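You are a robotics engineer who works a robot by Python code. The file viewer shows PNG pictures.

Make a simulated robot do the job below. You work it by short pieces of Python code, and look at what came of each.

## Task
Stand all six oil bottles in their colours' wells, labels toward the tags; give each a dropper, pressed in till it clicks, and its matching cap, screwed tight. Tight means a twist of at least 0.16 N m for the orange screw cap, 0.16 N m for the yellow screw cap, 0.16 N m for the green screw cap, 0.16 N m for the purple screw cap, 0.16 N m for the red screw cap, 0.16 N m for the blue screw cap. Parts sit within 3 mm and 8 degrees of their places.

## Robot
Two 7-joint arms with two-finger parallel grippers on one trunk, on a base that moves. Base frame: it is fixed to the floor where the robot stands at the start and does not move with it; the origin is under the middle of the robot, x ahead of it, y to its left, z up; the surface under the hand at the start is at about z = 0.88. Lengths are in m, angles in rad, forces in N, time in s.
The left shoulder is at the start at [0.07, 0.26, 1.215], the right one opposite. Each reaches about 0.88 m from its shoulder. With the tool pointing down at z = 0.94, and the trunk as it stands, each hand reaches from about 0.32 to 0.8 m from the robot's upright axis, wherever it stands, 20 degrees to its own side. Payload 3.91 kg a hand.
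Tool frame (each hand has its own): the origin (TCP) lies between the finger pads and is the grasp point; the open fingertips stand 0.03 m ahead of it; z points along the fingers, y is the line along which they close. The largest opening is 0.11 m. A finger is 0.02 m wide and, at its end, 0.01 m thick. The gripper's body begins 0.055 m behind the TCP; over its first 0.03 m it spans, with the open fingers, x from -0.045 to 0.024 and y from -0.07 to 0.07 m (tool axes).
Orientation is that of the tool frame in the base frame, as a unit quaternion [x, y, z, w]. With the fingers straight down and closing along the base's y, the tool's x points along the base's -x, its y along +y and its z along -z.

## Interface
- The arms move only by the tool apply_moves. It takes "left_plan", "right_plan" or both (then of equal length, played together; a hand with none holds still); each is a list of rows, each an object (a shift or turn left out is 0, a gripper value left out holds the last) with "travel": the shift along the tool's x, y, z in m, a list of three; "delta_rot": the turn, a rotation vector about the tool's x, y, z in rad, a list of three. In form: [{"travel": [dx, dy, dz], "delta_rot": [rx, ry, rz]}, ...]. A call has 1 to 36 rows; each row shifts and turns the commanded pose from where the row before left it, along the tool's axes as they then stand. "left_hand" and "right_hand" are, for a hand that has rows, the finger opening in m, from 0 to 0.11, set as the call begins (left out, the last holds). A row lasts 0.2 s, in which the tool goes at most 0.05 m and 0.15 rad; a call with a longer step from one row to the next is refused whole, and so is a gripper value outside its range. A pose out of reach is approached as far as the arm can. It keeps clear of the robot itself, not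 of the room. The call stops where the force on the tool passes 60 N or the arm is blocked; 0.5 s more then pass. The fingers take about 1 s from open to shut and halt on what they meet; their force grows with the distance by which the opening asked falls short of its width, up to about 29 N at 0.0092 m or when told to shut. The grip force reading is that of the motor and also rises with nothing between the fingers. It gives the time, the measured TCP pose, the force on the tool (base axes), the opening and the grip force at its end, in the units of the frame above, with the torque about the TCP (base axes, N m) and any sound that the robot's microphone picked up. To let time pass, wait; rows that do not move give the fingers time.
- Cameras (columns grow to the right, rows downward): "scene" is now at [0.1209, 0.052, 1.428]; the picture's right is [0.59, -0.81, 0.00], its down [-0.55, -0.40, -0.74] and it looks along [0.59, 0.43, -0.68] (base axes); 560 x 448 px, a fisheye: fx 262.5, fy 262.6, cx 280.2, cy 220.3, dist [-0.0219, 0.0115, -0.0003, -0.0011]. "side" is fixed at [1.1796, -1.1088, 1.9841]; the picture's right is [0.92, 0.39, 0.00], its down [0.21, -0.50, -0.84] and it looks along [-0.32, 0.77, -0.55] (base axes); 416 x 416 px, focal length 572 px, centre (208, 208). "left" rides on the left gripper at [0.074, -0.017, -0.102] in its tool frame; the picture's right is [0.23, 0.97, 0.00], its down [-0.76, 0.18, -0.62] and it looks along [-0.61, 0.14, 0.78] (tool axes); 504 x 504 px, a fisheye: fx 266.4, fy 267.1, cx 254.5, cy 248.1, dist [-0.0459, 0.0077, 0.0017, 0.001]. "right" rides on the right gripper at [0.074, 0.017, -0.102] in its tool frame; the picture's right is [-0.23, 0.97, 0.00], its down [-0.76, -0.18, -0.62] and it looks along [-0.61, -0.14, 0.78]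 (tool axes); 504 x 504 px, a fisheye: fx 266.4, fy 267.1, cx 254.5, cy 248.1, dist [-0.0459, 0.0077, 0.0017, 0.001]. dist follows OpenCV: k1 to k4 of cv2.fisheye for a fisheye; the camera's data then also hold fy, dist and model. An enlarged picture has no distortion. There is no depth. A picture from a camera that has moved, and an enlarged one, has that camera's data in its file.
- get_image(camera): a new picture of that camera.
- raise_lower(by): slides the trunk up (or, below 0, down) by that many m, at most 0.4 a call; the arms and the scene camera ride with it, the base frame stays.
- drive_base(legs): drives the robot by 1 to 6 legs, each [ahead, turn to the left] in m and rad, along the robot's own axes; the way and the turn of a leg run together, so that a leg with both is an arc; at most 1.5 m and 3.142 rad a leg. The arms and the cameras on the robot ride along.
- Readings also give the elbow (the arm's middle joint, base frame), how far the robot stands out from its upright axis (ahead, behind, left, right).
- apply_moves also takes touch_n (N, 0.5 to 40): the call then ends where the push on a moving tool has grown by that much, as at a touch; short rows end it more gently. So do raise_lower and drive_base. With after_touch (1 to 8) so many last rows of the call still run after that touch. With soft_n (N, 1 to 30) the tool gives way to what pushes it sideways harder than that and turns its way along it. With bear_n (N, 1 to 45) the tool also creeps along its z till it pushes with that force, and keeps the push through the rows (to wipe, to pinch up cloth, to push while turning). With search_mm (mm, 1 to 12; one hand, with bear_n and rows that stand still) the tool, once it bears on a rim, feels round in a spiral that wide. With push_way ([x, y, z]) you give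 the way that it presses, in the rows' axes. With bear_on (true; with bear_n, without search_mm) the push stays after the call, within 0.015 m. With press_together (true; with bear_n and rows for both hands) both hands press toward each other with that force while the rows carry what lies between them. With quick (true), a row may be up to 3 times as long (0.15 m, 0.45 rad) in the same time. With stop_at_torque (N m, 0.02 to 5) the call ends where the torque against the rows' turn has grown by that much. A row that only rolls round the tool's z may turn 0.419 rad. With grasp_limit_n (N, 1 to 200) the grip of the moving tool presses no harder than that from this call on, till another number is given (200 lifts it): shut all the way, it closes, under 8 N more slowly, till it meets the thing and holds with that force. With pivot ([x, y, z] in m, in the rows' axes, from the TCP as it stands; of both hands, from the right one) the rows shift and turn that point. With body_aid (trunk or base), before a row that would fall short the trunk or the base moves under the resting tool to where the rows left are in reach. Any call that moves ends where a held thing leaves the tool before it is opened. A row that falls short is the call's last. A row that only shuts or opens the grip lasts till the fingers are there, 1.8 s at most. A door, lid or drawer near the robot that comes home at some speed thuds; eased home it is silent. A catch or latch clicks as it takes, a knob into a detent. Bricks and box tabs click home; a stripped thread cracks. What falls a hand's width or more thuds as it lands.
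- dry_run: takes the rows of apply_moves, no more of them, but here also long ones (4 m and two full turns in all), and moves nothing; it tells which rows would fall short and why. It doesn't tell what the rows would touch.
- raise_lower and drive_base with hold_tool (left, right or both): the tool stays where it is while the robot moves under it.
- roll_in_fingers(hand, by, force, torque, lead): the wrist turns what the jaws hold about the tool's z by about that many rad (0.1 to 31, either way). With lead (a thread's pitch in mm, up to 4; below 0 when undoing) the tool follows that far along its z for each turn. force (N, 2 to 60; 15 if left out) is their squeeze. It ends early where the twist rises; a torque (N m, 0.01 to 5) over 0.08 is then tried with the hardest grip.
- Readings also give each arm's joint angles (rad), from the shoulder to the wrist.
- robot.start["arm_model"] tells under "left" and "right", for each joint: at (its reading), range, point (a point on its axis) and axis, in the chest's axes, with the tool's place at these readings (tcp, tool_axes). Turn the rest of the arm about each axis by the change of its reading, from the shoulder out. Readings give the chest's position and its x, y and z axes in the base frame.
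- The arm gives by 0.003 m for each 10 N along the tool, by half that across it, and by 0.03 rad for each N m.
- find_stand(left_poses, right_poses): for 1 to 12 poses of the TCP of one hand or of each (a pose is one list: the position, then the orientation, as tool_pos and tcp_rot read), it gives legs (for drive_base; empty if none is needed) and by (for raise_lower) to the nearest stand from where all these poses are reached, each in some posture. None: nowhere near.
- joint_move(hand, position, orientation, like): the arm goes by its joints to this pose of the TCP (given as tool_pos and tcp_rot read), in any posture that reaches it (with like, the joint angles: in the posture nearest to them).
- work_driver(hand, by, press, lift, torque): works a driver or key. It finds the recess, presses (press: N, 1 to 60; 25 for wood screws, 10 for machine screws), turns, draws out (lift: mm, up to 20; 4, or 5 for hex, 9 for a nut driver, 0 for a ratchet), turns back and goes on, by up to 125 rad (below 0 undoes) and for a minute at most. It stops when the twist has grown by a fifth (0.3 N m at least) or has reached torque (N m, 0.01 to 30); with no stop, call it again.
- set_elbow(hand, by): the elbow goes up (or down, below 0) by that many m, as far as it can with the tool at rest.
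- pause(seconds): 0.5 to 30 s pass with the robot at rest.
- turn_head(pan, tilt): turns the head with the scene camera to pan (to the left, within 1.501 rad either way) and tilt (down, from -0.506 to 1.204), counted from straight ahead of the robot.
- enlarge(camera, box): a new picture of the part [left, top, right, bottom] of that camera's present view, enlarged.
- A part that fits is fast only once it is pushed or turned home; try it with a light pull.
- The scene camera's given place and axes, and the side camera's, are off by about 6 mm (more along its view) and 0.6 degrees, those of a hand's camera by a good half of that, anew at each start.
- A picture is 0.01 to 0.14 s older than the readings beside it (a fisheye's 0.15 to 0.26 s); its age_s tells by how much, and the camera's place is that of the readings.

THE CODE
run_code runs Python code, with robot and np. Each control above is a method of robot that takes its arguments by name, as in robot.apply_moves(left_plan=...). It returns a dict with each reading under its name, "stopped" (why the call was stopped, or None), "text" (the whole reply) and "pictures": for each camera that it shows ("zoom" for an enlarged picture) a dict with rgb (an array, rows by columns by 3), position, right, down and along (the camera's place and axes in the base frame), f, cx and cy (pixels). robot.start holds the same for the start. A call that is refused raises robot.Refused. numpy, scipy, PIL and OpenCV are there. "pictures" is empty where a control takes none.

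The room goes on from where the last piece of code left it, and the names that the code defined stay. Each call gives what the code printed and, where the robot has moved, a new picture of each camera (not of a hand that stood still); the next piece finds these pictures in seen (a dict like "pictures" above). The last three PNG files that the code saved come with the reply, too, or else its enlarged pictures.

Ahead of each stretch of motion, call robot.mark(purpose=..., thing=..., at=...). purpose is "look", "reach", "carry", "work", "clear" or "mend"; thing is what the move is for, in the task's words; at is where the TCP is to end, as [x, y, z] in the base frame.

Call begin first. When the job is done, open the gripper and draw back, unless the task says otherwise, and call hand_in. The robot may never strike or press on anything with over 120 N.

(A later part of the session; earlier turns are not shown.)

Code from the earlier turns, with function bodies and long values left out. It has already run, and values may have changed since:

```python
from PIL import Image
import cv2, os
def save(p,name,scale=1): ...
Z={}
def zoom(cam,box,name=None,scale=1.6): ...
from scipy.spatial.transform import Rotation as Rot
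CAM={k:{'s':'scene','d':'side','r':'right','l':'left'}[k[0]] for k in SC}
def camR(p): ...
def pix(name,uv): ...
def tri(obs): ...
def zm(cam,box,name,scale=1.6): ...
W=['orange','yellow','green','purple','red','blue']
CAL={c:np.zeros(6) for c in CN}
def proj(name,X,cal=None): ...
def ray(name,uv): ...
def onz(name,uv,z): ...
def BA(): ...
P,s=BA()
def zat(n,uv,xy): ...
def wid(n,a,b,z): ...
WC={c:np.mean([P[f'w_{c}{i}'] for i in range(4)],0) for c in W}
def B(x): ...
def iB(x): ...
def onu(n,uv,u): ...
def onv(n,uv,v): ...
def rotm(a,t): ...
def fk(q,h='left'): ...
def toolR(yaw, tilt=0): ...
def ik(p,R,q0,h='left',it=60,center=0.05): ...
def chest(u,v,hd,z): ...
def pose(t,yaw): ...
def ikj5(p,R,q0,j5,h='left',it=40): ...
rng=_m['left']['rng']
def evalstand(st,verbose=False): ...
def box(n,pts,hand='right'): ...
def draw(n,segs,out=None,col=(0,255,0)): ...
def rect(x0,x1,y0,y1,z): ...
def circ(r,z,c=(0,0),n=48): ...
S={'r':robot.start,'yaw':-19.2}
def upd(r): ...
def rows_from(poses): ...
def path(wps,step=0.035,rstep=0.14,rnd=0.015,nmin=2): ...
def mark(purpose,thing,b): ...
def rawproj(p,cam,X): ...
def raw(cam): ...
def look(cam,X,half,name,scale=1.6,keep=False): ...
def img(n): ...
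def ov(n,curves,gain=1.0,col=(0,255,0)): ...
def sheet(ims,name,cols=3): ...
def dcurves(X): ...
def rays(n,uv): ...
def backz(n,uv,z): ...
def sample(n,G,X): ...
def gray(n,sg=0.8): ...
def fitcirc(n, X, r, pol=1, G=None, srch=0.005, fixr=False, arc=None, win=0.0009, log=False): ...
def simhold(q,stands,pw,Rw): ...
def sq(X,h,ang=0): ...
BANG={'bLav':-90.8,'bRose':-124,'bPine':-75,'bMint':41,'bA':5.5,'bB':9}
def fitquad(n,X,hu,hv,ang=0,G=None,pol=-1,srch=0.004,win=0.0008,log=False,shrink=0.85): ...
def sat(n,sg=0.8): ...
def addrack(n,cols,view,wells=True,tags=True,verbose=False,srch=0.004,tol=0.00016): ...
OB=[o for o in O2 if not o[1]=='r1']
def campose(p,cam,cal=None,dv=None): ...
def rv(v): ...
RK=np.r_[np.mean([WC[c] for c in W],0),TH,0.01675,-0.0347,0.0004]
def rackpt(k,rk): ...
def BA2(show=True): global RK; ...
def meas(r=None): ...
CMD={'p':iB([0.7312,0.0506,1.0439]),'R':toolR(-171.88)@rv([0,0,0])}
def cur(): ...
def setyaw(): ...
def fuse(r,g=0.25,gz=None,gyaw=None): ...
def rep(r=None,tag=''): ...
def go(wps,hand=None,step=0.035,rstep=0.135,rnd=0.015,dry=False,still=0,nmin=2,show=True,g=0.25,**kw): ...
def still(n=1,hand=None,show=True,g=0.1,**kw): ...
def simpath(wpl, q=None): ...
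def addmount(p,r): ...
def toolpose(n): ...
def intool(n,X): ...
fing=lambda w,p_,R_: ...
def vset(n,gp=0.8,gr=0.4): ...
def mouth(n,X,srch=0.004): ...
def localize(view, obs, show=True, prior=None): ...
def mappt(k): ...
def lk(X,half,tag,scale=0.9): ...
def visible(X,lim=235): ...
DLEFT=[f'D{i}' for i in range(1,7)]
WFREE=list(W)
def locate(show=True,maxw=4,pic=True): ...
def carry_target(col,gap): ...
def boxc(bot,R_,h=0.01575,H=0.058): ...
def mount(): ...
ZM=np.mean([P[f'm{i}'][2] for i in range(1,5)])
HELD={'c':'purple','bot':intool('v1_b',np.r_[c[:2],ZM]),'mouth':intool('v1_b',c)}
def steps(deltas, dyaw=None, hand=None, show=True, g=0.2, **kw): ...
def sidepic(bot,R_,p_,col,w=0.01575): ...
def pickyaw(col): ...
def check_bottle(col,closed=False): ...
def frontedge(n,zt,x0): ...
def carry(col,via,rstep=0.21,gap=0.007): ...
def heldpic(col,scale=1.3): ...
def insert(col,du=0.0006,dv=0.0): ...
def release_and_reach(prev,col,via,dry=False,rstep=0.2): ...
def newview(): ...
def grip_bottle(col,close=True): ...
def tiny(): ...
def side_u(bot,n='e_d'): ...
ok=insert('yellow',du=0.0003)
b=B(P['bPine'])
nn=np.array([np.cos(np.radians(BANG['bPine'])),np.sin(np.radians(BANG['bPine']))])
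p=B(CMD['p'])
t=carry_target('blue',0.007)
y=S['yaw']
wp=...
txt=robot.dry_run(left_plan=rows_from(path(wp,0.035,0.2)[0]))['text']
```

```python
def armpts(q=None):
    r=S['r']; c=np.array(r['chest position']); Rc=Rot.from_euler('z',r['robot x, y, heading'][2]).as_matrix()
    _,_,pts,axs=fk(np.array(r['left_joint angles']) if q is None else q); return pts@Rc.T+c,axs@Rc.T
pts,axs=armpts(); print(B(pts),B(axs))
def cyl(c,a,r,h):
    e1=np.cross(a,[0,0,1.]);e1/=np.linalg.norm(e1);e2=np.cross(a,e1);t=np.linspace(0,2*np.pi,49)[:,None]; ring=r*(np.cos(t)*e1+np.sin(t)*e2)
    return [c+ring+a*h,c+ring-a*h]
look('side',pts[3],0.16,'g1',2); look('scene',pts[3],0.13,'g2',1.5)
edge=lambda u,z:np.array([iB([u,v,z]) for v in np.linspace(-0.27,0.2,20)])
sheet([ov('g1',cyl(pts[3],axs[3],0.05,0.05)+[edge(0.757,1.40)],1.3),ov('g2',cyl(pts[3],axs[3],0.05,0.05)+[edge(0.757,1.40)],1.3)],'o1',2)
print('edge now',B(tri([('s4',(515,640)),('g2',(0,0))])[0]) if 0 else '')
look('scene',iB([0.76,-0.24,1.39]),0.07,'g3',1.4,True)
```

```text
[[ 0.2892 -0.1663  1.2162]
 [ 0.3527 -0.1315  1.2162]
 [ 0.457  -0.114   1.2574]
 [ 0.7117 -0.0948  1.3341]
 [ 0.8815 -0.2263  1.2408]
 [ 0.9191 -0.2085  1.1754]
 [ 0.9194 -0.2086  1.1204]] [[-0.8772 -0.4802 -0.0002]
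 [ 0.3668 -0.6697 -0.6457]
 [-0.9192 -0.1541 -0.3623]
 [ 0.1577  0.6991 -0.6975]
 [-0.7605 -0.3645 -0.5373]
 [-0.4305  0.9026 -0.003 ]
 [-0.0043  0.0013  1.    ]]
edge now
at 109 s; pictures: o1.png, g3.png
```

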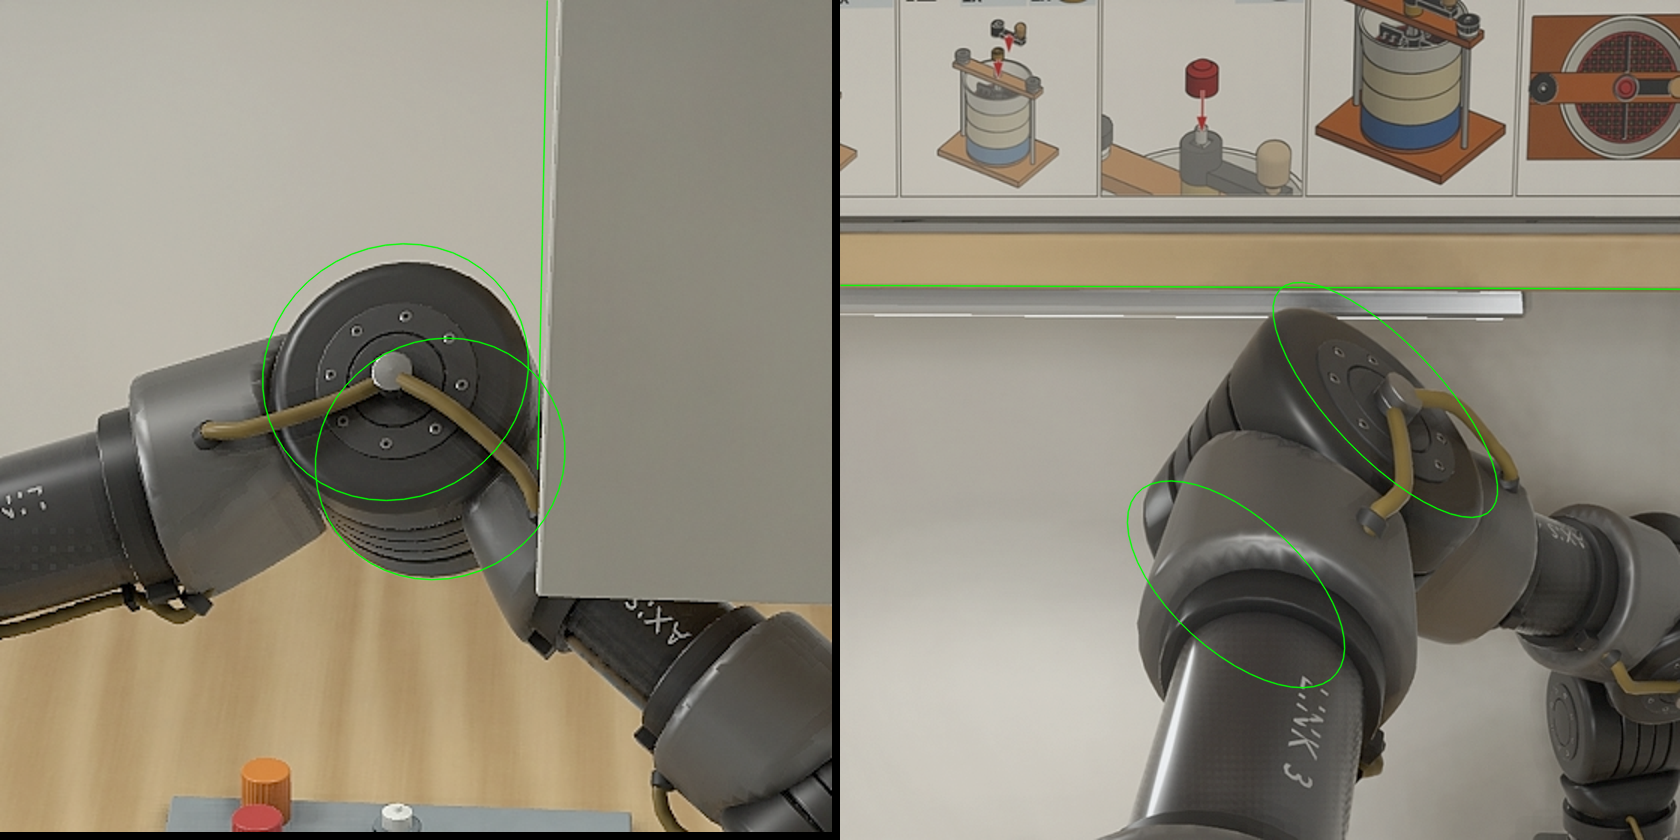

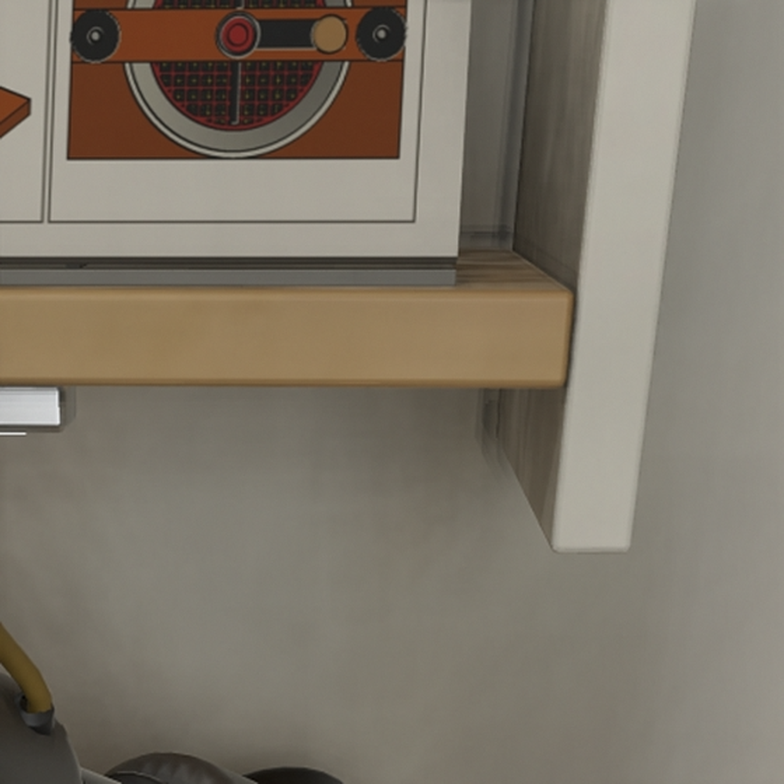

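```python
ok=insert('blue',du=0.0008); print(ok)
def clearance(q):
    pts,axs=armpts(q); pb=B(pts); out=[]
    e=B(np.vstack(cyl(pts[3],axs[3],0.047,0.046)+cyl(pts[3],axs[3],0.047,0.0)))
    d=lambda X:np.hypot(np.maximum(0.757-X[:,0],0),np.maximum(np.where(X[:,0]>0.78,1.388,1.40)-X[:,2],0))
    f=pb[3]+(pb[4]-pb[3])*np.linspace(0.15,1,12)[:,None]
    j5=B(np.vstack(cyl(pts[4],axs[4],0.043,0.043)))
    return min(d(e).min(),d(f).min()-0.043,d(j5).min()),0.985-j5[:,0].max()
def simpath(wpl,q=None,start=None,verbose=True):
    r=S['r']; c=np.array(r['chest position']); Rc=Rot.from_euler('z',r['robot x, y, heading'][2]).as_matrix()
    q=np.array(r['left_joint angles'] if q is None else q,float); a=np.r_[B(CMD['p']),S['yaw']] if start is None else np.array(start,float); worst=[9,9,9]
    for w in wpl:
        w=np.array(w,float); mm=9;cc=9;cw=9
        for t in np.linspace(0,1,13)[1:]:
            x_=a+(w-a)*t; p=Rc.T@(iB(x_[:3])-c);R=Rc.T@toolR(x_[3])
            for k in range(3):
                x,Rq,pts,axs=fk(q); e=np.r_[p-x,Rot.from_matrix(R@Rq.T).as_rotvec()]
                J=np.vstack([np.cross(axs,x-pts).T,axs.T]); q=q+np.linalg.pinv(J)@e
            mm=min(mm,(q-rng[:,0]).min(),(rng[:,1]-q).min()); c1,c2=clearance(q); cc=min(cc,c1);cw=min(cw,c2)
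        if verbose: print(w,q.round(2),'marg %.2f cupb %.3f wall %.3f'%(mm,cc,cw),'elbow',B(Rc@pts[3]+c).round(2))
        a=w; worst=np.minimum(worst,[mm,cc,cw])
    S['worst']=worst
    return q
p=B(CMD['p']); d=B(P['D6'])
test=[(p[0],p[1],1.005,0),(0.87,-0.19,1.005,0),(0.72,-0.04,0.97,-30),(d[0],d[1],0.929,-30),(d[0],d[1],0.97,-30),(0.86,-0.2,1.02,0),(0.918,-0.21,1.015,0),(0.918,-0.21,0.995,0),(0.86,-0.15,1.02,0),(0.69,0.31,0.93,0),(0.918,0.08,1.02,0)]
for j5 in [None,-1.15]:
    r=S['r']; c_=np.array(r['chest position']); Rc=Rot.from_euler('z',r['robot x, y, heading'][2]).as_matrix(); q=np.array(r['left_joint angles'])
    if j5: q,e=ikj5(Rc.T@(CMD['p']-c_),Rc.T@CMD['R'],q,j5)
    print(j5,q.round(2),B(armpts(q)[0][3])); simpath(test,q)
# the dropper and its socket, as last seen
n=[o[1] for o in OB if o[0]=='D6' and CAM[o[1]]=='left'][-1]; X=P['D6']
Image.fromarray(ov('c_D6',[circ(0.008,X[2]-0.009,X[:2]),circ(0.0125,X[2]-0.009,X[:2]),circ(0.0125,ZM,X[:2])],1.3)).resize((700,700)).save('o1.png')
```

```text
t 111.0 cmd [ 0.919  -0.2104  0.9757] yaw 0.08 inn [ 0.1  0.9 28. ] [-1. -4.  6.] F [-1.2 -0.1 -0.3] T [ 0.03  0.03 -0.01] w 0.0313 ff 29.1 stop stopped in row 5 (left hand): the force on the tool changed by as much as was asked; the commanded pose now lies on the row's line, as far along as the tool got
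   q [-0.73, 2.054, 0.056, 1.255, -0.955, 0.55, 2.709] elbow [ 0.71 -0.09  1.33] chest z 1.2161
   >> left joints allow a turn about the tool's z of: [6.283, -0.349] | stopped in row 5 (left hand): the force on the tool changed by as much as was asked; the commanded pose now lies on the row's line, as far along as the tool got
vision-cmd mm [ 1.  -0.  -1.7] mrad [-1.4 -3.8  3.8]
bottom - well [ 0.31 -0.02 -2.82]
False
None [-0.73  2.05  0.06  1.25 -0.96  0.55  2.71] [ 0.7136 -0.0949  1.3277]
[ 0.9199 -0.2104  1.005   0.    ] [-0.67  2.09  0.03  1.24 -1.01  0.6   2.68] marg 0.30 cupb 0.015 wall 0.042 elbow [ 0.71 -0.1   1.34]
[ 0.87  -0.19   1.005  0.   ] [-0.36  1.99 -0.08  1.51 -1.12  0.41  2.74] marg 0.26 cupb 0.015 wall 0.047 elbow [ 0.7  -0.04  1.35]
[  0.72  -0.04   0.97 -30.  ] [ 0.5   2.17 -1.18  2.15 -0.82  0.15  2.28] marg 0.29 cupb 0.027 wall 0.094 elbow [0.6  0.1  1.39]
[  0.6908  -0.0203   0.929  -30.    ] [ 0.55  2.14 -1.38  2.21 -0.71  0.01  2.24] marg 0.31 cupb 0.092 wall 0.222 elbow [0.6  0.11 1.37]
[  0.6908  -0.0203   0.97   -30.    ] [ 0.54  2.24 -1.29  2.24 -0.76  0.11  2.26] marg 0.28 cupb 0.098 wall 0.240 elbow [0.58 0.11 1.4 ]
[ 0.86 -0.2   1.02  0.  ] [-0.33  2.   -0.05  1.55 -1.17  0.41  2.77] marg 0.23 cupb 0.026 wall 0.095 elbow [ 0.69 -0.04  1.35]
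[ 0.918 -0.21   1.015  0.   ] [-0.64  2.09  0.04  1.24 -1.05  0.59  2.66] marg 0.24 cupb 0.016 wall 0.045 elbow [ 0.71 -0.09  1.35]
[ 0.918 -0.21   0.995  0.   ] [-0.68  2.07  0.06  1.25 -1.01  0.57  2.68] marg 0.32 cupb 0.015 wall 0.044 elbow [ 0.71 -0.09  1.34]
[ 0.86 -0.15  1.02  0.  ] [-0.08  1.94 -0.26  1.56 -1.23  0.37  2.66] marg 0.24 cupb 0.017 wall 0.047 elbow [0.68 0.   1.34]
[0.69 0.31 0.93 0.  ] [ 0.97  2.31 -2.14  1.38 -0.59  0.55  1.89] marg 0.21 cupb 0.049 wall 0.101 elbow [0.52 0.19 1.33]
[0.918 0.08  1.02  0.   ] [ 0.12  1.97 -0.99  1.04 -0.98  0.75  2.12] marg 0.28 cupb 0.042 wall 0.038 elbow [0.67 0.04 1.34]
-1.15 [-0.81  1.98  0.3   1.19 -1.15  0.46  2.59] [ 0.7189 -0.0858  1.3047]
[ 0.9199 -0.2104  1.005   0.    ] [-0.73  2.    0.28  1.17 -1.22  0.48  2.55] marg 0.25 cupb 0.025 wall 0.034 elbow [ 0.71 -0.09  1.32]
[ 0.87  -0.19   1.005  0.   ] [-0.42  1.84  0.22  1.45 -1.38  0.27  2.64] marg 0.08 cupb 0.025 wall 0.038 elbow [ 0.71 -0.02  1.3 ]
[  0.72  -0.04   0.97 -30.  ] [-0.26  1.02  1.21  2.06 -2.57 -0.13  2.26] marg -1.10 cupb 0.063 wall 0.082 elbow [0.63 0.06 1.05]
[  0.6908  -0.0203   0.929  -30.    ] [-0.31  0.88  1.28  2.14 -2.6  -0.18  2.22] marg -1.14 cupb 0.126 wall 0.202 elbow [0.6  0.07 1.  ]
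[  0.6908  -0.0203   0.97   -30.    ] [-0.31  0.97  1.33  2.19 -2.64 -0.03  2.25] marg -1.17 cupb 0.123 wall 0.225 elbow [0.62 0.07 1.04]
[ 0.86 -0.2   1.02  0.  ] [-0.42  1.85  0.28  1.49 -1.44  0.26  2.67] marg -1.13 cupb 0.043 wall 0.084 elbow [ 0.7  -0.02  1.31]
[ 0.918 -0.21   1.015  0.   ] [-0.72  2.    0.31  1.17 -1.27  0.47  2.53] marg 0.04 cupb 0.024 wall 0.035 elbow [ 0.71 -0.08  1.32]
[ 0.918 -0.21   0.995  0.   ] [-0.76  1.98  0.32  1.18 -1.23  0.45  2.55] marg 0.20 cupb 0.025 wall 0.034 elbow [ 0.72 -0.08  1.31]
[ 0.86 -0.15  1.02  0.  ] [-0.08  1.69  0.16  1.46 -1.66  0.11  2.53] marg -0.20 cupb 0.032 wall 0.038 elbow [0.7  0.02 1.26]
[0.69 0.31 0.93 0.  ] [-1.09  1.    2.74  0.24 -2.33 -1.58  1.31] marg -1.48 cupb 0.060 wall 0.067 elbow [0.55 0.19 1.15]
[0.918 0.08  1.02  0.   ] [ 0.69  1.54  0.99  0.01 -1.73 -1.68  1.24] marg -1.00 cupb 0.118 wall 0.047 elbow [0.69 0.04 1.23]
at 111 s; pictures: scene, left, side, o1.png
```

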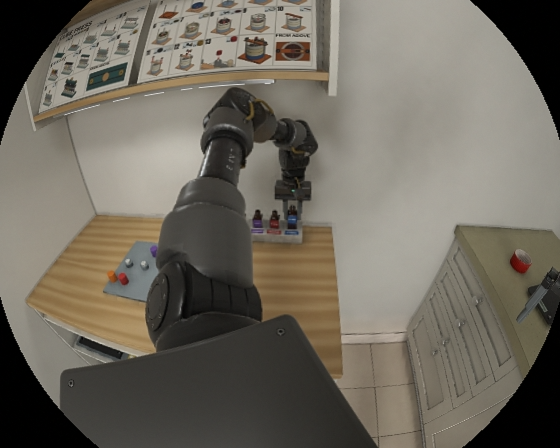

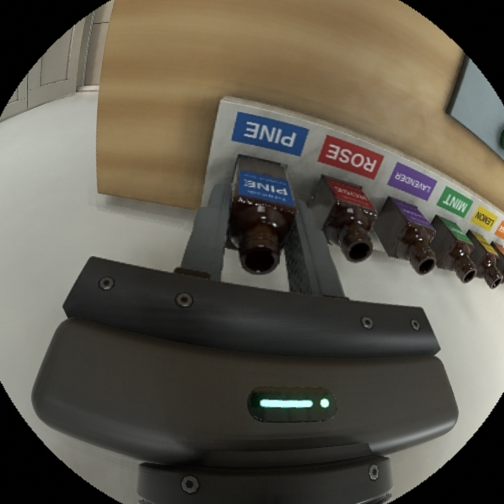

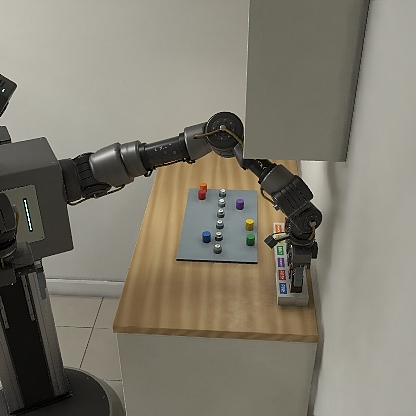

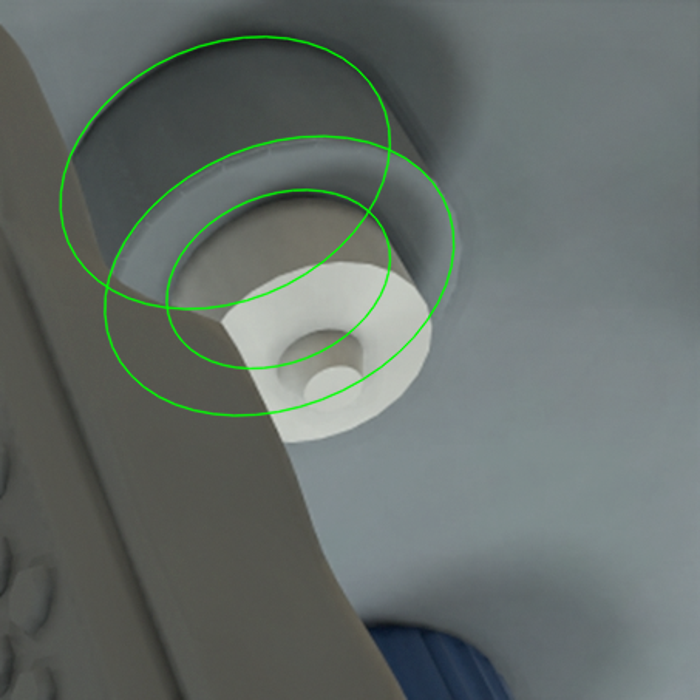

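```python
bot=heldpic('blue'); du=side_u(bot); print(du)
p_,R_=toolpose(S['n0']); e=B(bot-WC['blue'])+[du+0.0003,0,0]; print(e)
if abs(e[0])<0.0018 and abs(e[1])<0.001:
    r=steps([(-e[0],-e[1],-0.002),(0,0,-0.004),(0,0,-0.005),(0,0,-0.005),(0,0,-0.003)]+[(0,0,-0.0015)]*7,touch_n=5)
    n0=locate(pic=False,show=False); S['n0']=n0; vset(n0,0.8,0.2); p_,R_=toolpose(n0); print((B(p_+R_@HELD['bot']-WC['blue'])*1000).round(2))
```

```text
bottom - well (mm) [ 0.31 -0.02 -2.82] tool yaw 0.3 tilt [ 0.0046 -0.0015]
mouth shift in tool [-0.04  0.07  0.  ]
0.00010000000000000026
[ 0.0007 -0.     -0.0028]
 t 113.6 cmd [ 0.9188 -0.2101  0.954 ] yaw 0.14 inn [-1.8  1.3  9.1] [-2.  2.  1.] F [1.2 0.  0.9] T [ 0.06 -0.16 -0.02] w 0.0313 ff 28.4 stop stopped in row 10 (left hand): the force on the tool changed by as much as was asked; the commanded pose now lies on the row's line, as far along as the tool got
   q [-0.796, 2.04, 0.084, 1.25, -0.915, 0.534, 2.726] elbow [ 0.72 -0.1   1.31] chest z 1.2161
   >> left joints allow a turn about the tool's z of: [6.283, -0.349] | stopped in row 10 (left hand): the force on the tool changed by as much as was asked; the commanded pose now lies on the row's line, as far along as the tool got
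vision-cmd mm [ 0.4 -0.4 -1.5] mrad [ 1.3 -0.9  3.2]
[ -0.8    0.06 -24.32]
at 114 s; pictures: scene, left, side, o2.png
```

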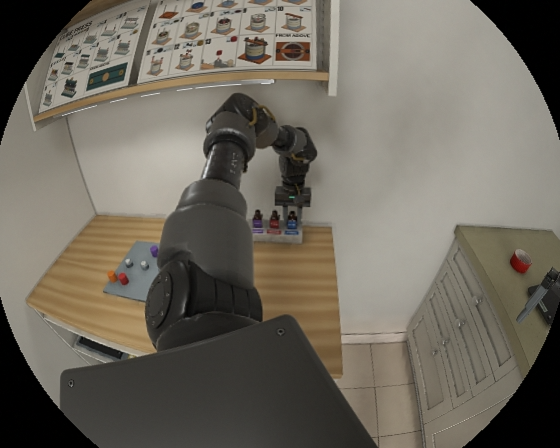

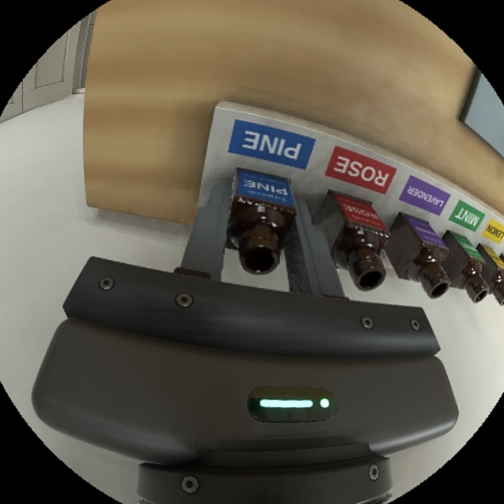

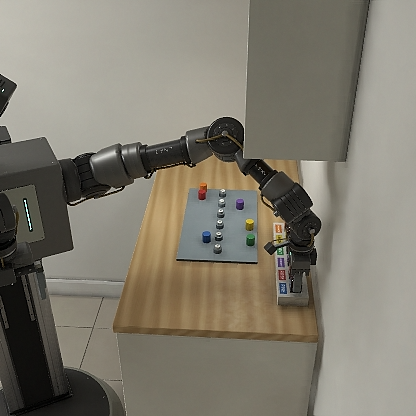

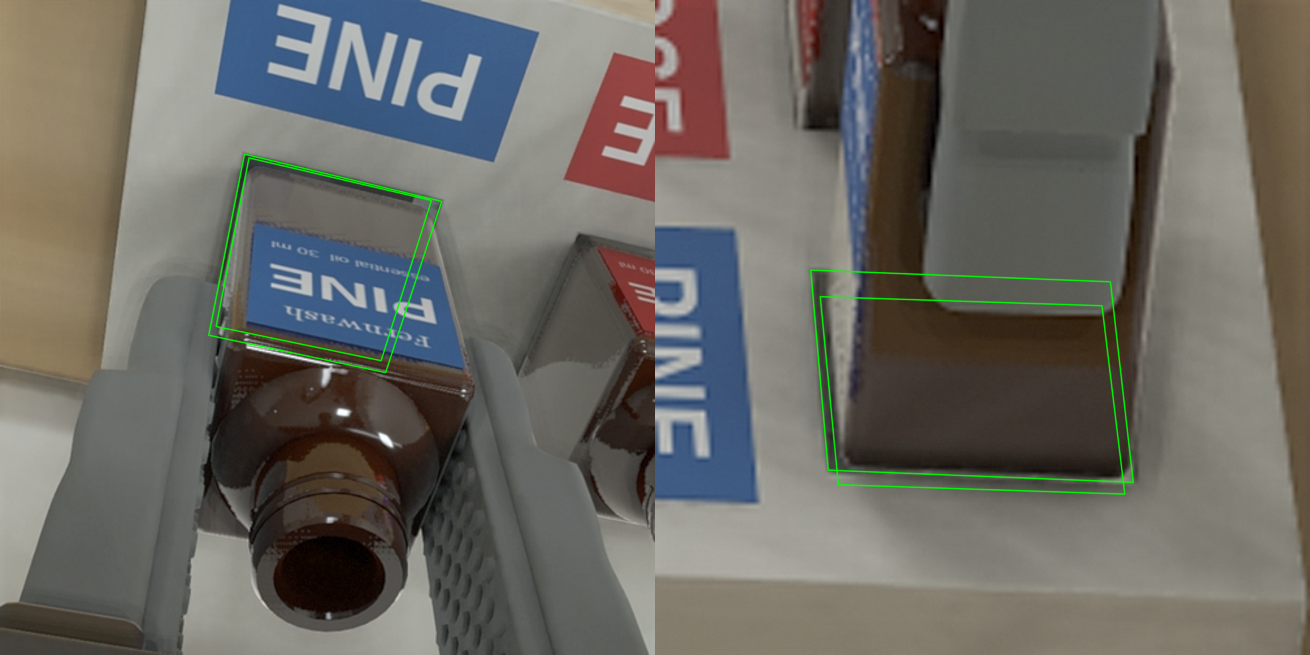

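```python
WFREE.clear()
s=BA2(show=False); ZM=np.mean([P[f'm{i}'][2] for i in range(1,5)]); print(CAL['left'],B(RK[:3]),ZM,B(P['D6']))
vset(n0,0.5,0)
p=B(CMD['p']); d=B(P['D6']); ZD=d[2]-0.008+0.0313+0.0012
wp=[(p[0]-0.003,p[1],0.985,0),(0.865,p[1]+0.005,0.995,-3),(0.715,d[1]-0.02,0.975,-10),(d[0],d[1],0.96,-10),(d[0],d[1],ZD+0.001,-10)]
simpath(wp)
if S['worst'][0]>0.05 and S['worst'][1]>0.01:
    mark('clear','pine oil bottle',p); still(1,hand=0.040,show=False)
    mark('reach','dropper',wp[-1]); go(wp,step=0.03)
    n0=locate(pic=False); vset(n0,0.9,0.2); p_,R_=toolpose(n0); print('dropper in tool',intool(n0,P['D6'])*1000)
    n=lk(P['D6'],0.03,'d',1.3); look('side',P['D6'],0.035,'e_d',1.3*504/416)
    w=S['r']['left_gripper_width']/2; X=P['D6']
    sheet([ov(n,fing(w,p_,R_)[:2]+[circ(0.008,X[2],X[:2])],1.3),ov('e_d',fing(w,p_,R_)[:2]+[circ(0.008,X[2],X[:2]),circ(0.0127,X[2]-0.008,X[:2])],1.3)],'o2',2)
```

```text
[-0.0028 -0.0002 -0.0007 -0.0016  0.0046  0.0026] [ 0.9183 -0.0658  0.9106] 0.8846951066616326 [ 0.6907 -0.0202  0.9076]
vision-cmd mm [-0.2 -0.3 -0.4] mrad [ 0.9 -0.5  2.1]
[ 0.916  -0.2106  0.985   0.    ] [-0.7   2.06  0.05  1.27 -0.98  0.56  2.7 ] marg 0.28 cupb 0.018 wall 0.042 elbow [ 0.71 -0.09  1.33]
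[ 0.865  -0.2056  0.995  -3.    ] [-0.43  2.   -0.03  1.53 -1.08  0.4   2.74] marg 0.26 cupb 0.017 wall 0.049 elbow [ 0.7  -0.05  1.34]
[  0.715   -0.0402   0.975  -10.    ] [ 0.53  2.18 -1.18  2.17 -0.85  0.15  2.63] marg 0.27 cupb 0.025 wall 0.100 elbow [0.6  0.1  1.39]
[  0.6907  -0.0202   0.96   -10.    ] [ 0.58  2.21 -1.31  2.23 -0.78  0.08  2.6 ] marg 0.28 cupb 0.094 wall 0.227 elbow [0.58 0.11 1.39]
[  0.6907  -0.0202   0.9331 -10.    ] [ 0.59  2.15 -1.38  2.21 -0.74  0.02  2.59] marg 0.28 cupb 0.101 wall 0.240 elbow [0.6  0.11 1.37]
 t 117.6 cmd [ 0.6905 -0.0197  0.9331] yaw -10.05 inn [-0.9  1.9 -0.1] [-6. -0. -3.] F [0.2 0.2 0.5] T [-0.02 -0.03 -0.03] w 0.0394 ff 0.1 stop None
   q [0.588, 2.155, -1.395, 2.21, -0.728, 0.019, 2.576] elbow [0.6  0.11 1.37] chest z 1.2182
   >> left joints allow a turn about the tool's z of: [5.585, -0.349]
v28 n 4 dv mm [ 0.7  0.4 -0.2] [ 0.9  0.6 -0.6] rms 0.01
vision-cmd mm [ 0.1  0.2 -1.1] mrad [-3.5 -1.1 -1.9]
dropper in tool [-0.1589 -0.5004 24.4114]
at 118 s; pictures: scene, left, side, o2.png
```

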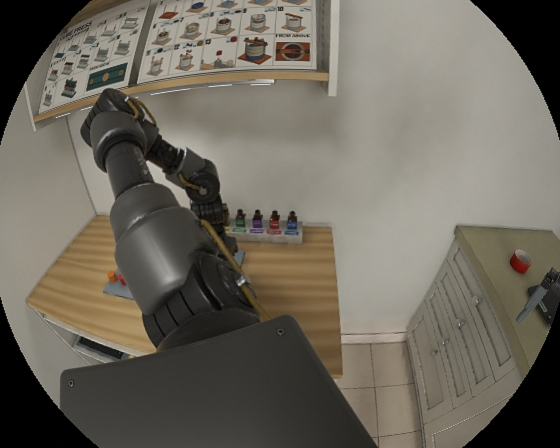

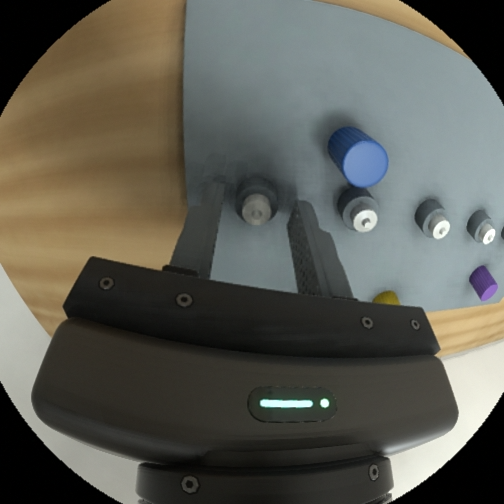

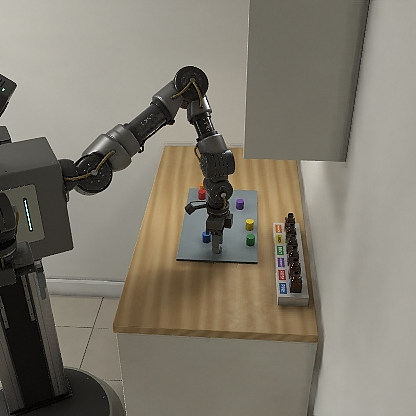

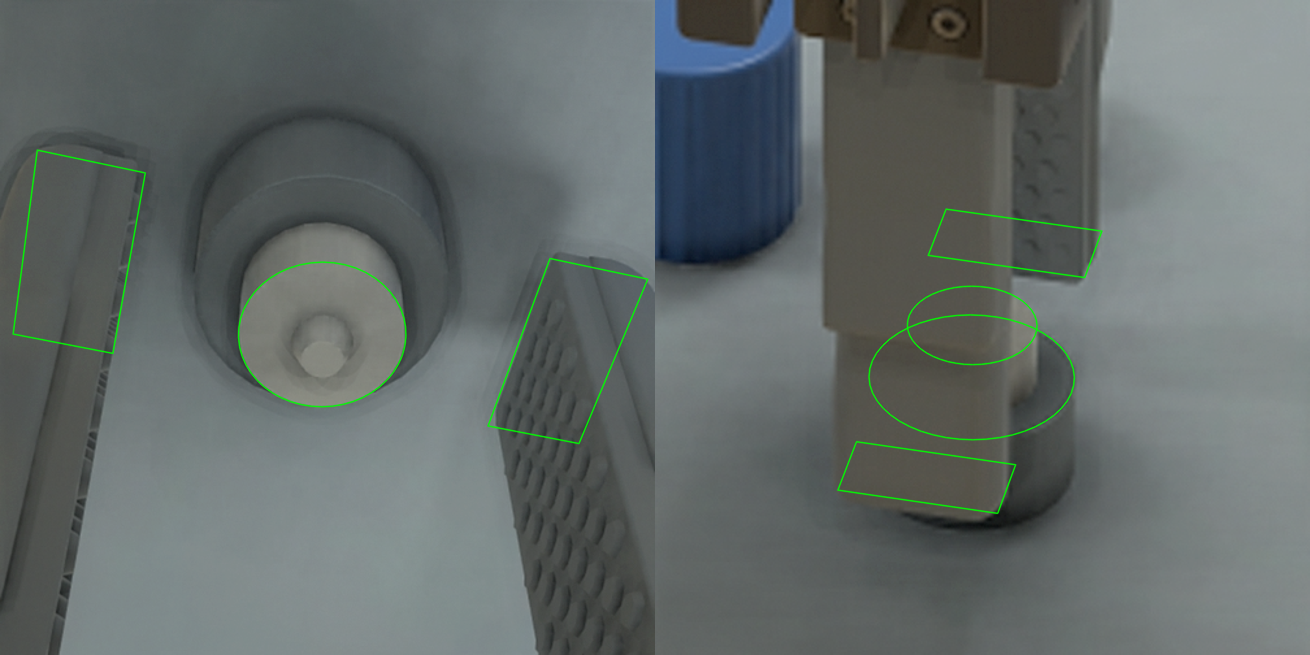

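```python
mark('reach','dropper',B(CMD['p']))
r=steps([(0,-0.0004,0),(0,0,0),(0,0,0)],hand=0.0)
still(1,show=True) if S['r']['left_finger_force']<20 else None
def droptop(n,zt=0.0244,srch=0.003):
    p_,R_=toolpose(n); c,rr,e=fitcirc(n,p_+R_@np.array([0,0,zt]),0.008,srch=srch); o=campose(Z[n],'left')[0]
    c2=o+(c-o)*0.008/rr; return intool(n,c),intool(n,c2),rr,e
newview(); n=lk(CMD['p']-[0,0,0.024],0.02,'d',1.0); print(droptop(n))
DLEFT.remove('D6')
p=B(CMD['p']); w=B(WC['blue'])
wp=[(p[0],p[1],0.965,-10),(0.76,-0.09,1.02,-5),(0.87,w[1]+0.01,1.032,0),(w[0]-0.003,w[1],1.032,0),(w[0],w[1],1.026,0)]
simpath(wp)
mark('carry','dropper',wp[-1])
r=steps([(0,0,0.002),(0,0,0.005),(0,0,0.008),(0,0,0.01),(0,0,0.007)])
newview(); n=lk(CMD['p']-[0,0,0.028],0.025,'d',1.3); print(droptop(n)); p_,R_=toolpose(n)
look('side',CMD['p']-[0,0,0.04],0.035,'e_d',1.3*504/416)
sheet([ov(n,[],1.3),ov('e_d',[circ(0.006,p_[2]-0.0324-k,p_[:2]) for k in (0.01,)],1.3)],'o2',2)
```

```text
t 118.3 cmd [ 0.6905 -0.0197  0.9323] yaw -10.09 inn [-0.5  1.2  0.9] [ 2. -1. -2.] F [ 0.5 -0.8 -0.4] T [-0.02  0.01 -0.02] w 0.0146 ff 29.2 stop None
   q [0.583, 2.15, -1.384, 2.211, -0.737, 0.016, 2.585] elbow [0.6  0.11 1.38] chest z 1.2182
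   >> left joints allow a turn about the tool's z of: [5.585, -0.349]
(array([ 0.0001, -0.0005,  0.0244]), array([-0.0003, -0.0004,  0.0251]), np.float64(0.007953220288386385), 3.642553016079242e-05)
[  0.6905  -0.0197   0.965  -10.    ] [ 0.57  2.22 -1.31  2.23 -0.78  0.09  2.6 ] marg 0.29 cupb 0.102 wall 0.240 elbow [0.58 0.11 1.39]
[ 0.76 -0.09  1.02 -5.  ] [ 0.38  2.14 -0.84  2.03 -1.    0.3   2.77] marg 0.24 cupb 0.055 wall 0.190 elbow [0.62 0.07 1.4 ]
[ 0.87   -0.2008  1.032   0.    ] [-0.37  2.06 -0.11  1.51 -1.08  0.49  2.77] marg 0.22 cupb 0.015 wall 0.089 elbow [ 0.69 -0.05  1.37]
[ 0.9154 -0.2108  1.032   0.    ] [-0.6   2.13 -0.04  1.26 -1.01  0.64  2.69] marg 0.24 cupb 0.012 wall 0.050 elbow [ 0.7  -0.1   1.37]
[ 0.9184 -0.2108  1.026   0.    ] [-0.62  2.13 -0.03  1.25 -0.99  0.64  2.69] marg 0.31 cupb 0.013 wall 0.048 elbow [ 0.7  -0.1   1.36]
 t 119.7 cmd [ 0.6904 -0.0193  0.9643] yaw -10.11 inn [-0.5  2.2  0.1] [ 2. -1. -2.] F [ 0.1  0.3 -0.1] T [-0.02 -0.03 -0.01] w 0.0145 ff 28.8 stop None
   q [0.571, 2.222, -1.307, 2.236, -0.775, 0.087, 2.597] elbow [0.58 0.11 1.4 ] chest z 1.2181
   >> left joints allow a turn about the tool's z of: [5.585, -0.349]
(array([ 0.0013, -0.0006,  0.0244]), array([ 0.0055, -0.0018,  0.0171]), np.float64(0.008489041969078797), 0.00019510241173123266)
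at 120 s; pictures: scene, left, side, o2.png
```

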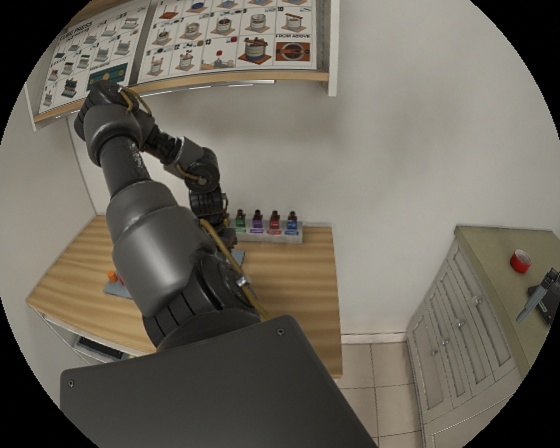

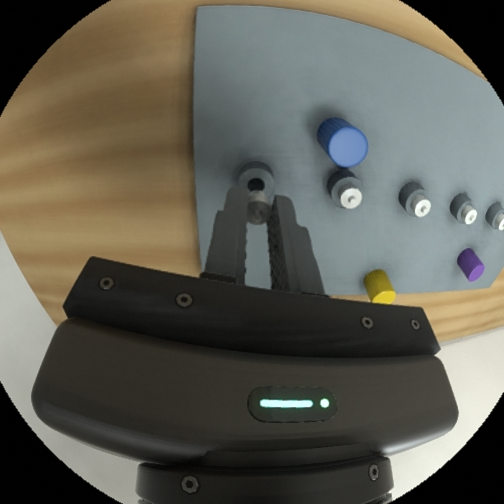

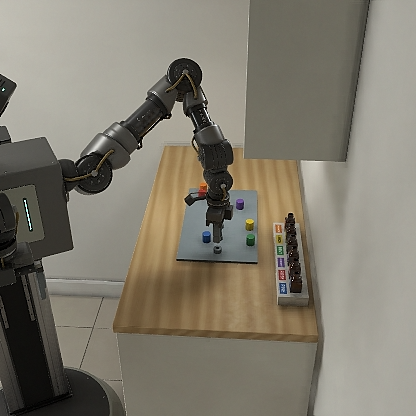

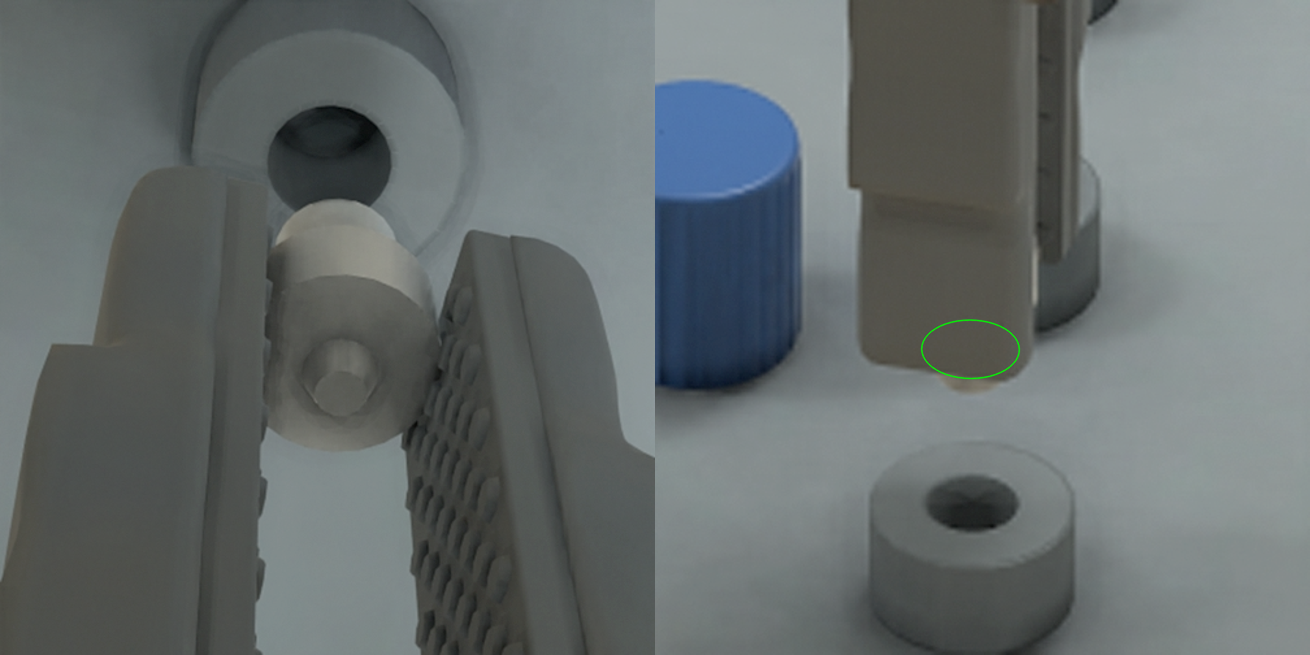

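```python
HELD={'top':np.array([0.0001,-0.0005,0.0244])}
ZT=0.9688; MO={}; ims=[]
for c in W:
    X=np.r_[WC[c][:2],ZT]; look('side',X,0.02,'ms_'+c,0.7); a,rr,e=mouth('ms_'+c,X,0.003); MO[c]=a
    print(c,'side',(B(a-X)*1000).round(2),round(rr,5),round(e*1000,2)); ims.append(ov('ms_'+c,[circ(rr,a[2],a[:2])],1.6))
sheet(ims,'o1',6)
w=B(WC['blue'])
wp=[(0.76,-0.09,1.015,-5),(0.87,w[1]+0.008,1.030,0),(w[0]-0.003,w[1],1.031,0),(w[0],w[1],1.027,0)]
mark('carry','dropper',wp[-1]); go(wp,step=0.03)
n0=locate(pic=False); S['n0']=n0; vset(n0,1.0,0.2); p_,R_=toolpose(n0)
ims=[]
for c in ['blue','red','purple']:
    X=np.r_[WC[c][:2],ZT]; n=lk(X,0.02,'m'+c,1.1); a,rr,e=mouth(n,X,0.003); print(c,'hand',(B(a-X)*1000).round(2),round(rr,5),round(e*1000,2))
    ims.append(ov(n,[circ(rr,a[2],a[:2]),circ(0.008,0)@R_.T+p_+R_@HELD['top']],1.6))
sheet(ims,'o2',3)
print('dropper axis - well',(B(p_+R_@(HELD['top']+[0,0,0.02])-np.r_[WC['blue'][:2],ZT])*1000).round(2))
```

```text
orange side [ 0.08 -0.53  0.  ] 0.00607 0.06
yellow side [-0.3   0.13  0.  ] 0.00604 0.04
green side [-0.59 -0.79  0.  ] 0.00515 0.21
purple side [-0.24 -1.68  0.  ] 0.00539 0.24
red side [ 0.27 -0.94  0.  ] 0.00545 0.25
blue side [-0.53 -0.75  0.  ] 0.00559 0.27
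 t 122.7 cmd [ 0.9184 -0.2112  1.0274] yaw -0.06 inn [ 0.  -1.3  1.5] [ 4.  1. -4.] F [-0.5  0.4 -0.2] T [ 0.   -0.02 -0.03] w 0.0145 ff 29.1 stop None
   q [-0.613, 2.135, -0.044, 1.255, -0.991, 0.648, 2.691] elbow [ 0.7  -0.1   1.36] chest z 1.216
   >> left joints allow a turn about the tool's z of: [6.283, -0.524]
v31 n 16 dv mm [-0.6 -0.6 -0.4] [ 2.1 -0.2 -0.9] rms 0.04
vision-cmd mm [-0.  -1.8 -0.2] mrad [ 3.5 -0.1 -2.4]
blue hand [-0.55  0.06  0.  ] 0.00627 0.03
red hand [0.11 0.01 0.  ] 0.00621 0.07
purple hand [-0.43 -0.51  0.  ] 0.00624 0.03
dropper axis - well [-0.15 -2.46 13.97]
at 123 s; pictures: scene, left, side, o1.png, o2.png
```

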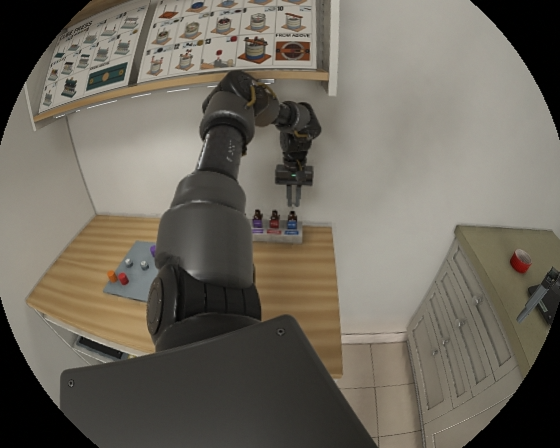

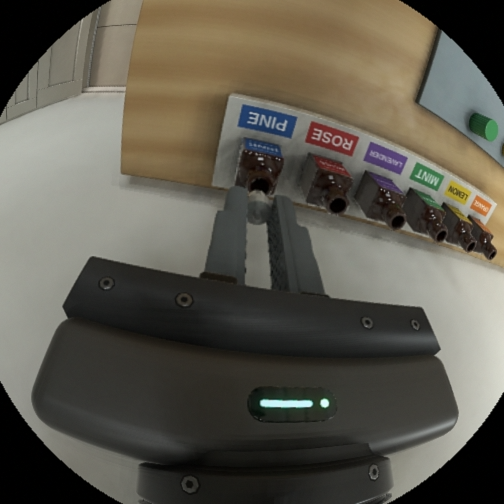

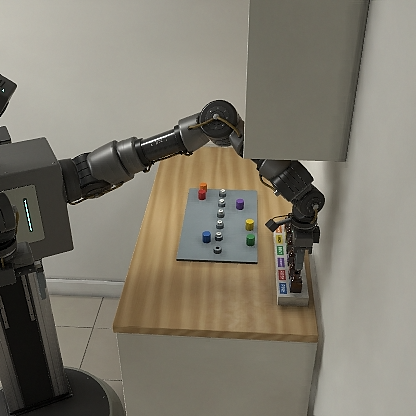

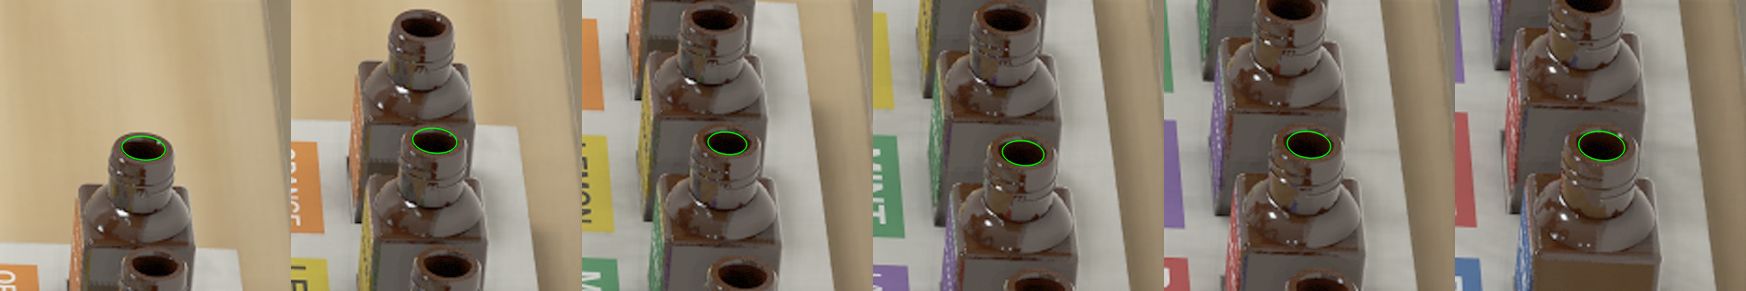

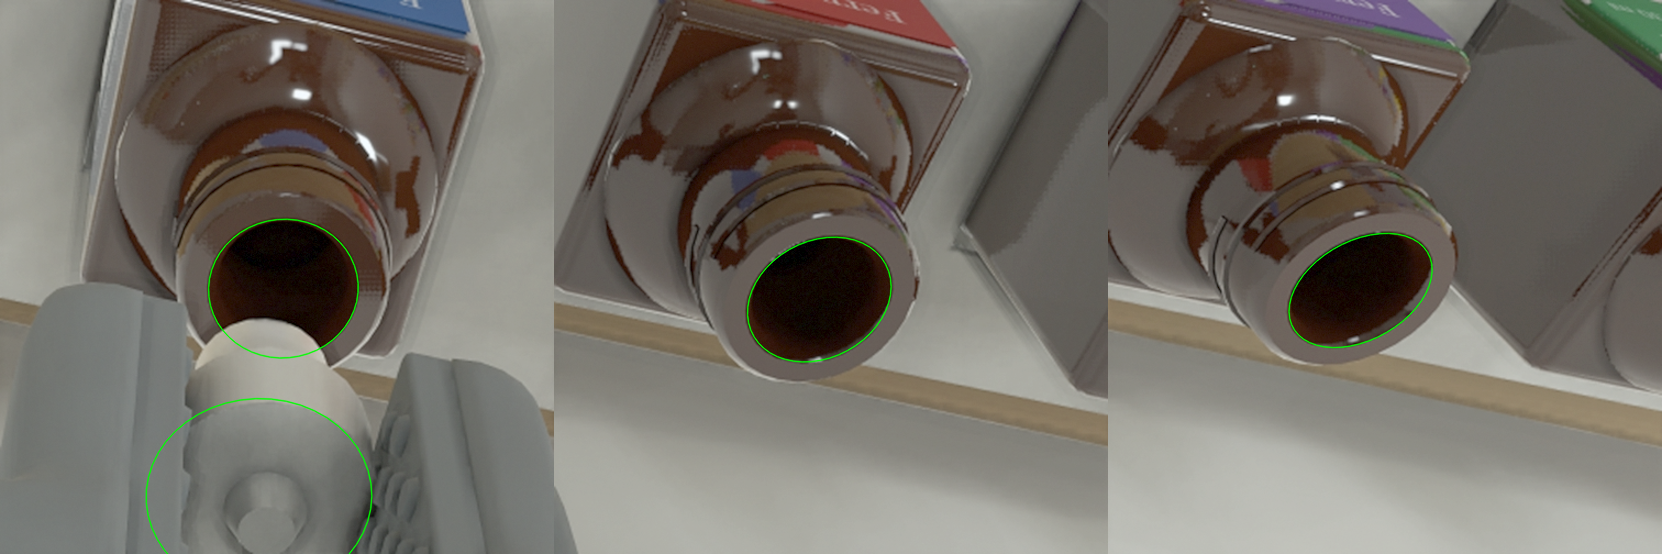

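```python
HELD['top']=np.array([-0.0001,-0.00005,0.0244])
X=np.r_[WC['blue'][:2],ZT]+iB([-0.00055,0.00006,0]); MO['blue']=X
e=B(p_+R_@(HELD['top']+[0,0,0.02])-X); print(e)
mark('work','dropper',B(CMD['p'])-e-[0,0,0.012])
r=steps([(-e[0]*0.6,-e[1]*0.6,-0.003),(-e[0]*0.4,-e[1]*0.4,-0.005),(0,0,-0.004)]+[(0,0,-0.002)]*9,touch_n=6)
def dropstate(col,pic=True):
    n0=locate(pic=False,show=False); S['n0']=n0; p_,R_=toolpose(n0); X=MO[col]
    print('tool - mouth',(B(p_-X)*1000).round(2),'collar gap if no slip %.2f'%((p_[2]-X[2]-HELD['top'][2]-0.008)*1000),'tilt',B(R_[:,2])[:2])
    n=lk(X+[0,0,0.005],0.02,'m',1.2); look('side',X+[0,0,0.004],0.02,'e_d',1.2*504/416); look('scene',X+[0,0,0.004],0.02,'e_s',1.2*504/560)
    a=ov('e_s',[],1.4); h=a.shape[0]; a=cv2.resize(a[h//4:3*h//4,h//4:3*h//4],(h,h),interpolation=cv2.INTER_CUBIC)
    sheet([ov(n,[circ(0.008,0)@R_.T+p_+R_@HELD['top']],1.4),a],'o2',2)
    return n
n=dropstate('blue')
```

```text
[ 0.0006 -0.0021  0.014 ]
 t 125.9 cmd [ 0.9176 -0.2107  1.0018] yaw -0.12 inn [-0.8  1.1  4.6] [-2.  2. -3.] F [-0.4  0.4  1.3] T [ 0.02  0.   -0.01] w 0.0145 ff 29.4 stop stopped in row 12 (left hand): the force on the tool changed by as much as was asked; the commanded pose now lies on the row's line, as far along as the tool got
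   q [-0.649, 2.096, -0.021, 1.269, -0.958, 0.604, 2.707] elbow [ 0.71 -0.1   1.35] chest z 1.216
   >> left joints allow a turn about the tool's z of: [6.283, -0.349] | heard: snap | stopped in row 12 (left hand): the force on the tool changed by as much as was asked; the commanded pose now lies on the row's line, as far along as the tool got
tool - mouth [ 0.24  0.11 32.69] collar gap if no slip 0.29 tilt [ 0.0007 -0.0038]
at 126 s; pictures: scene, left, side, o2.png
```

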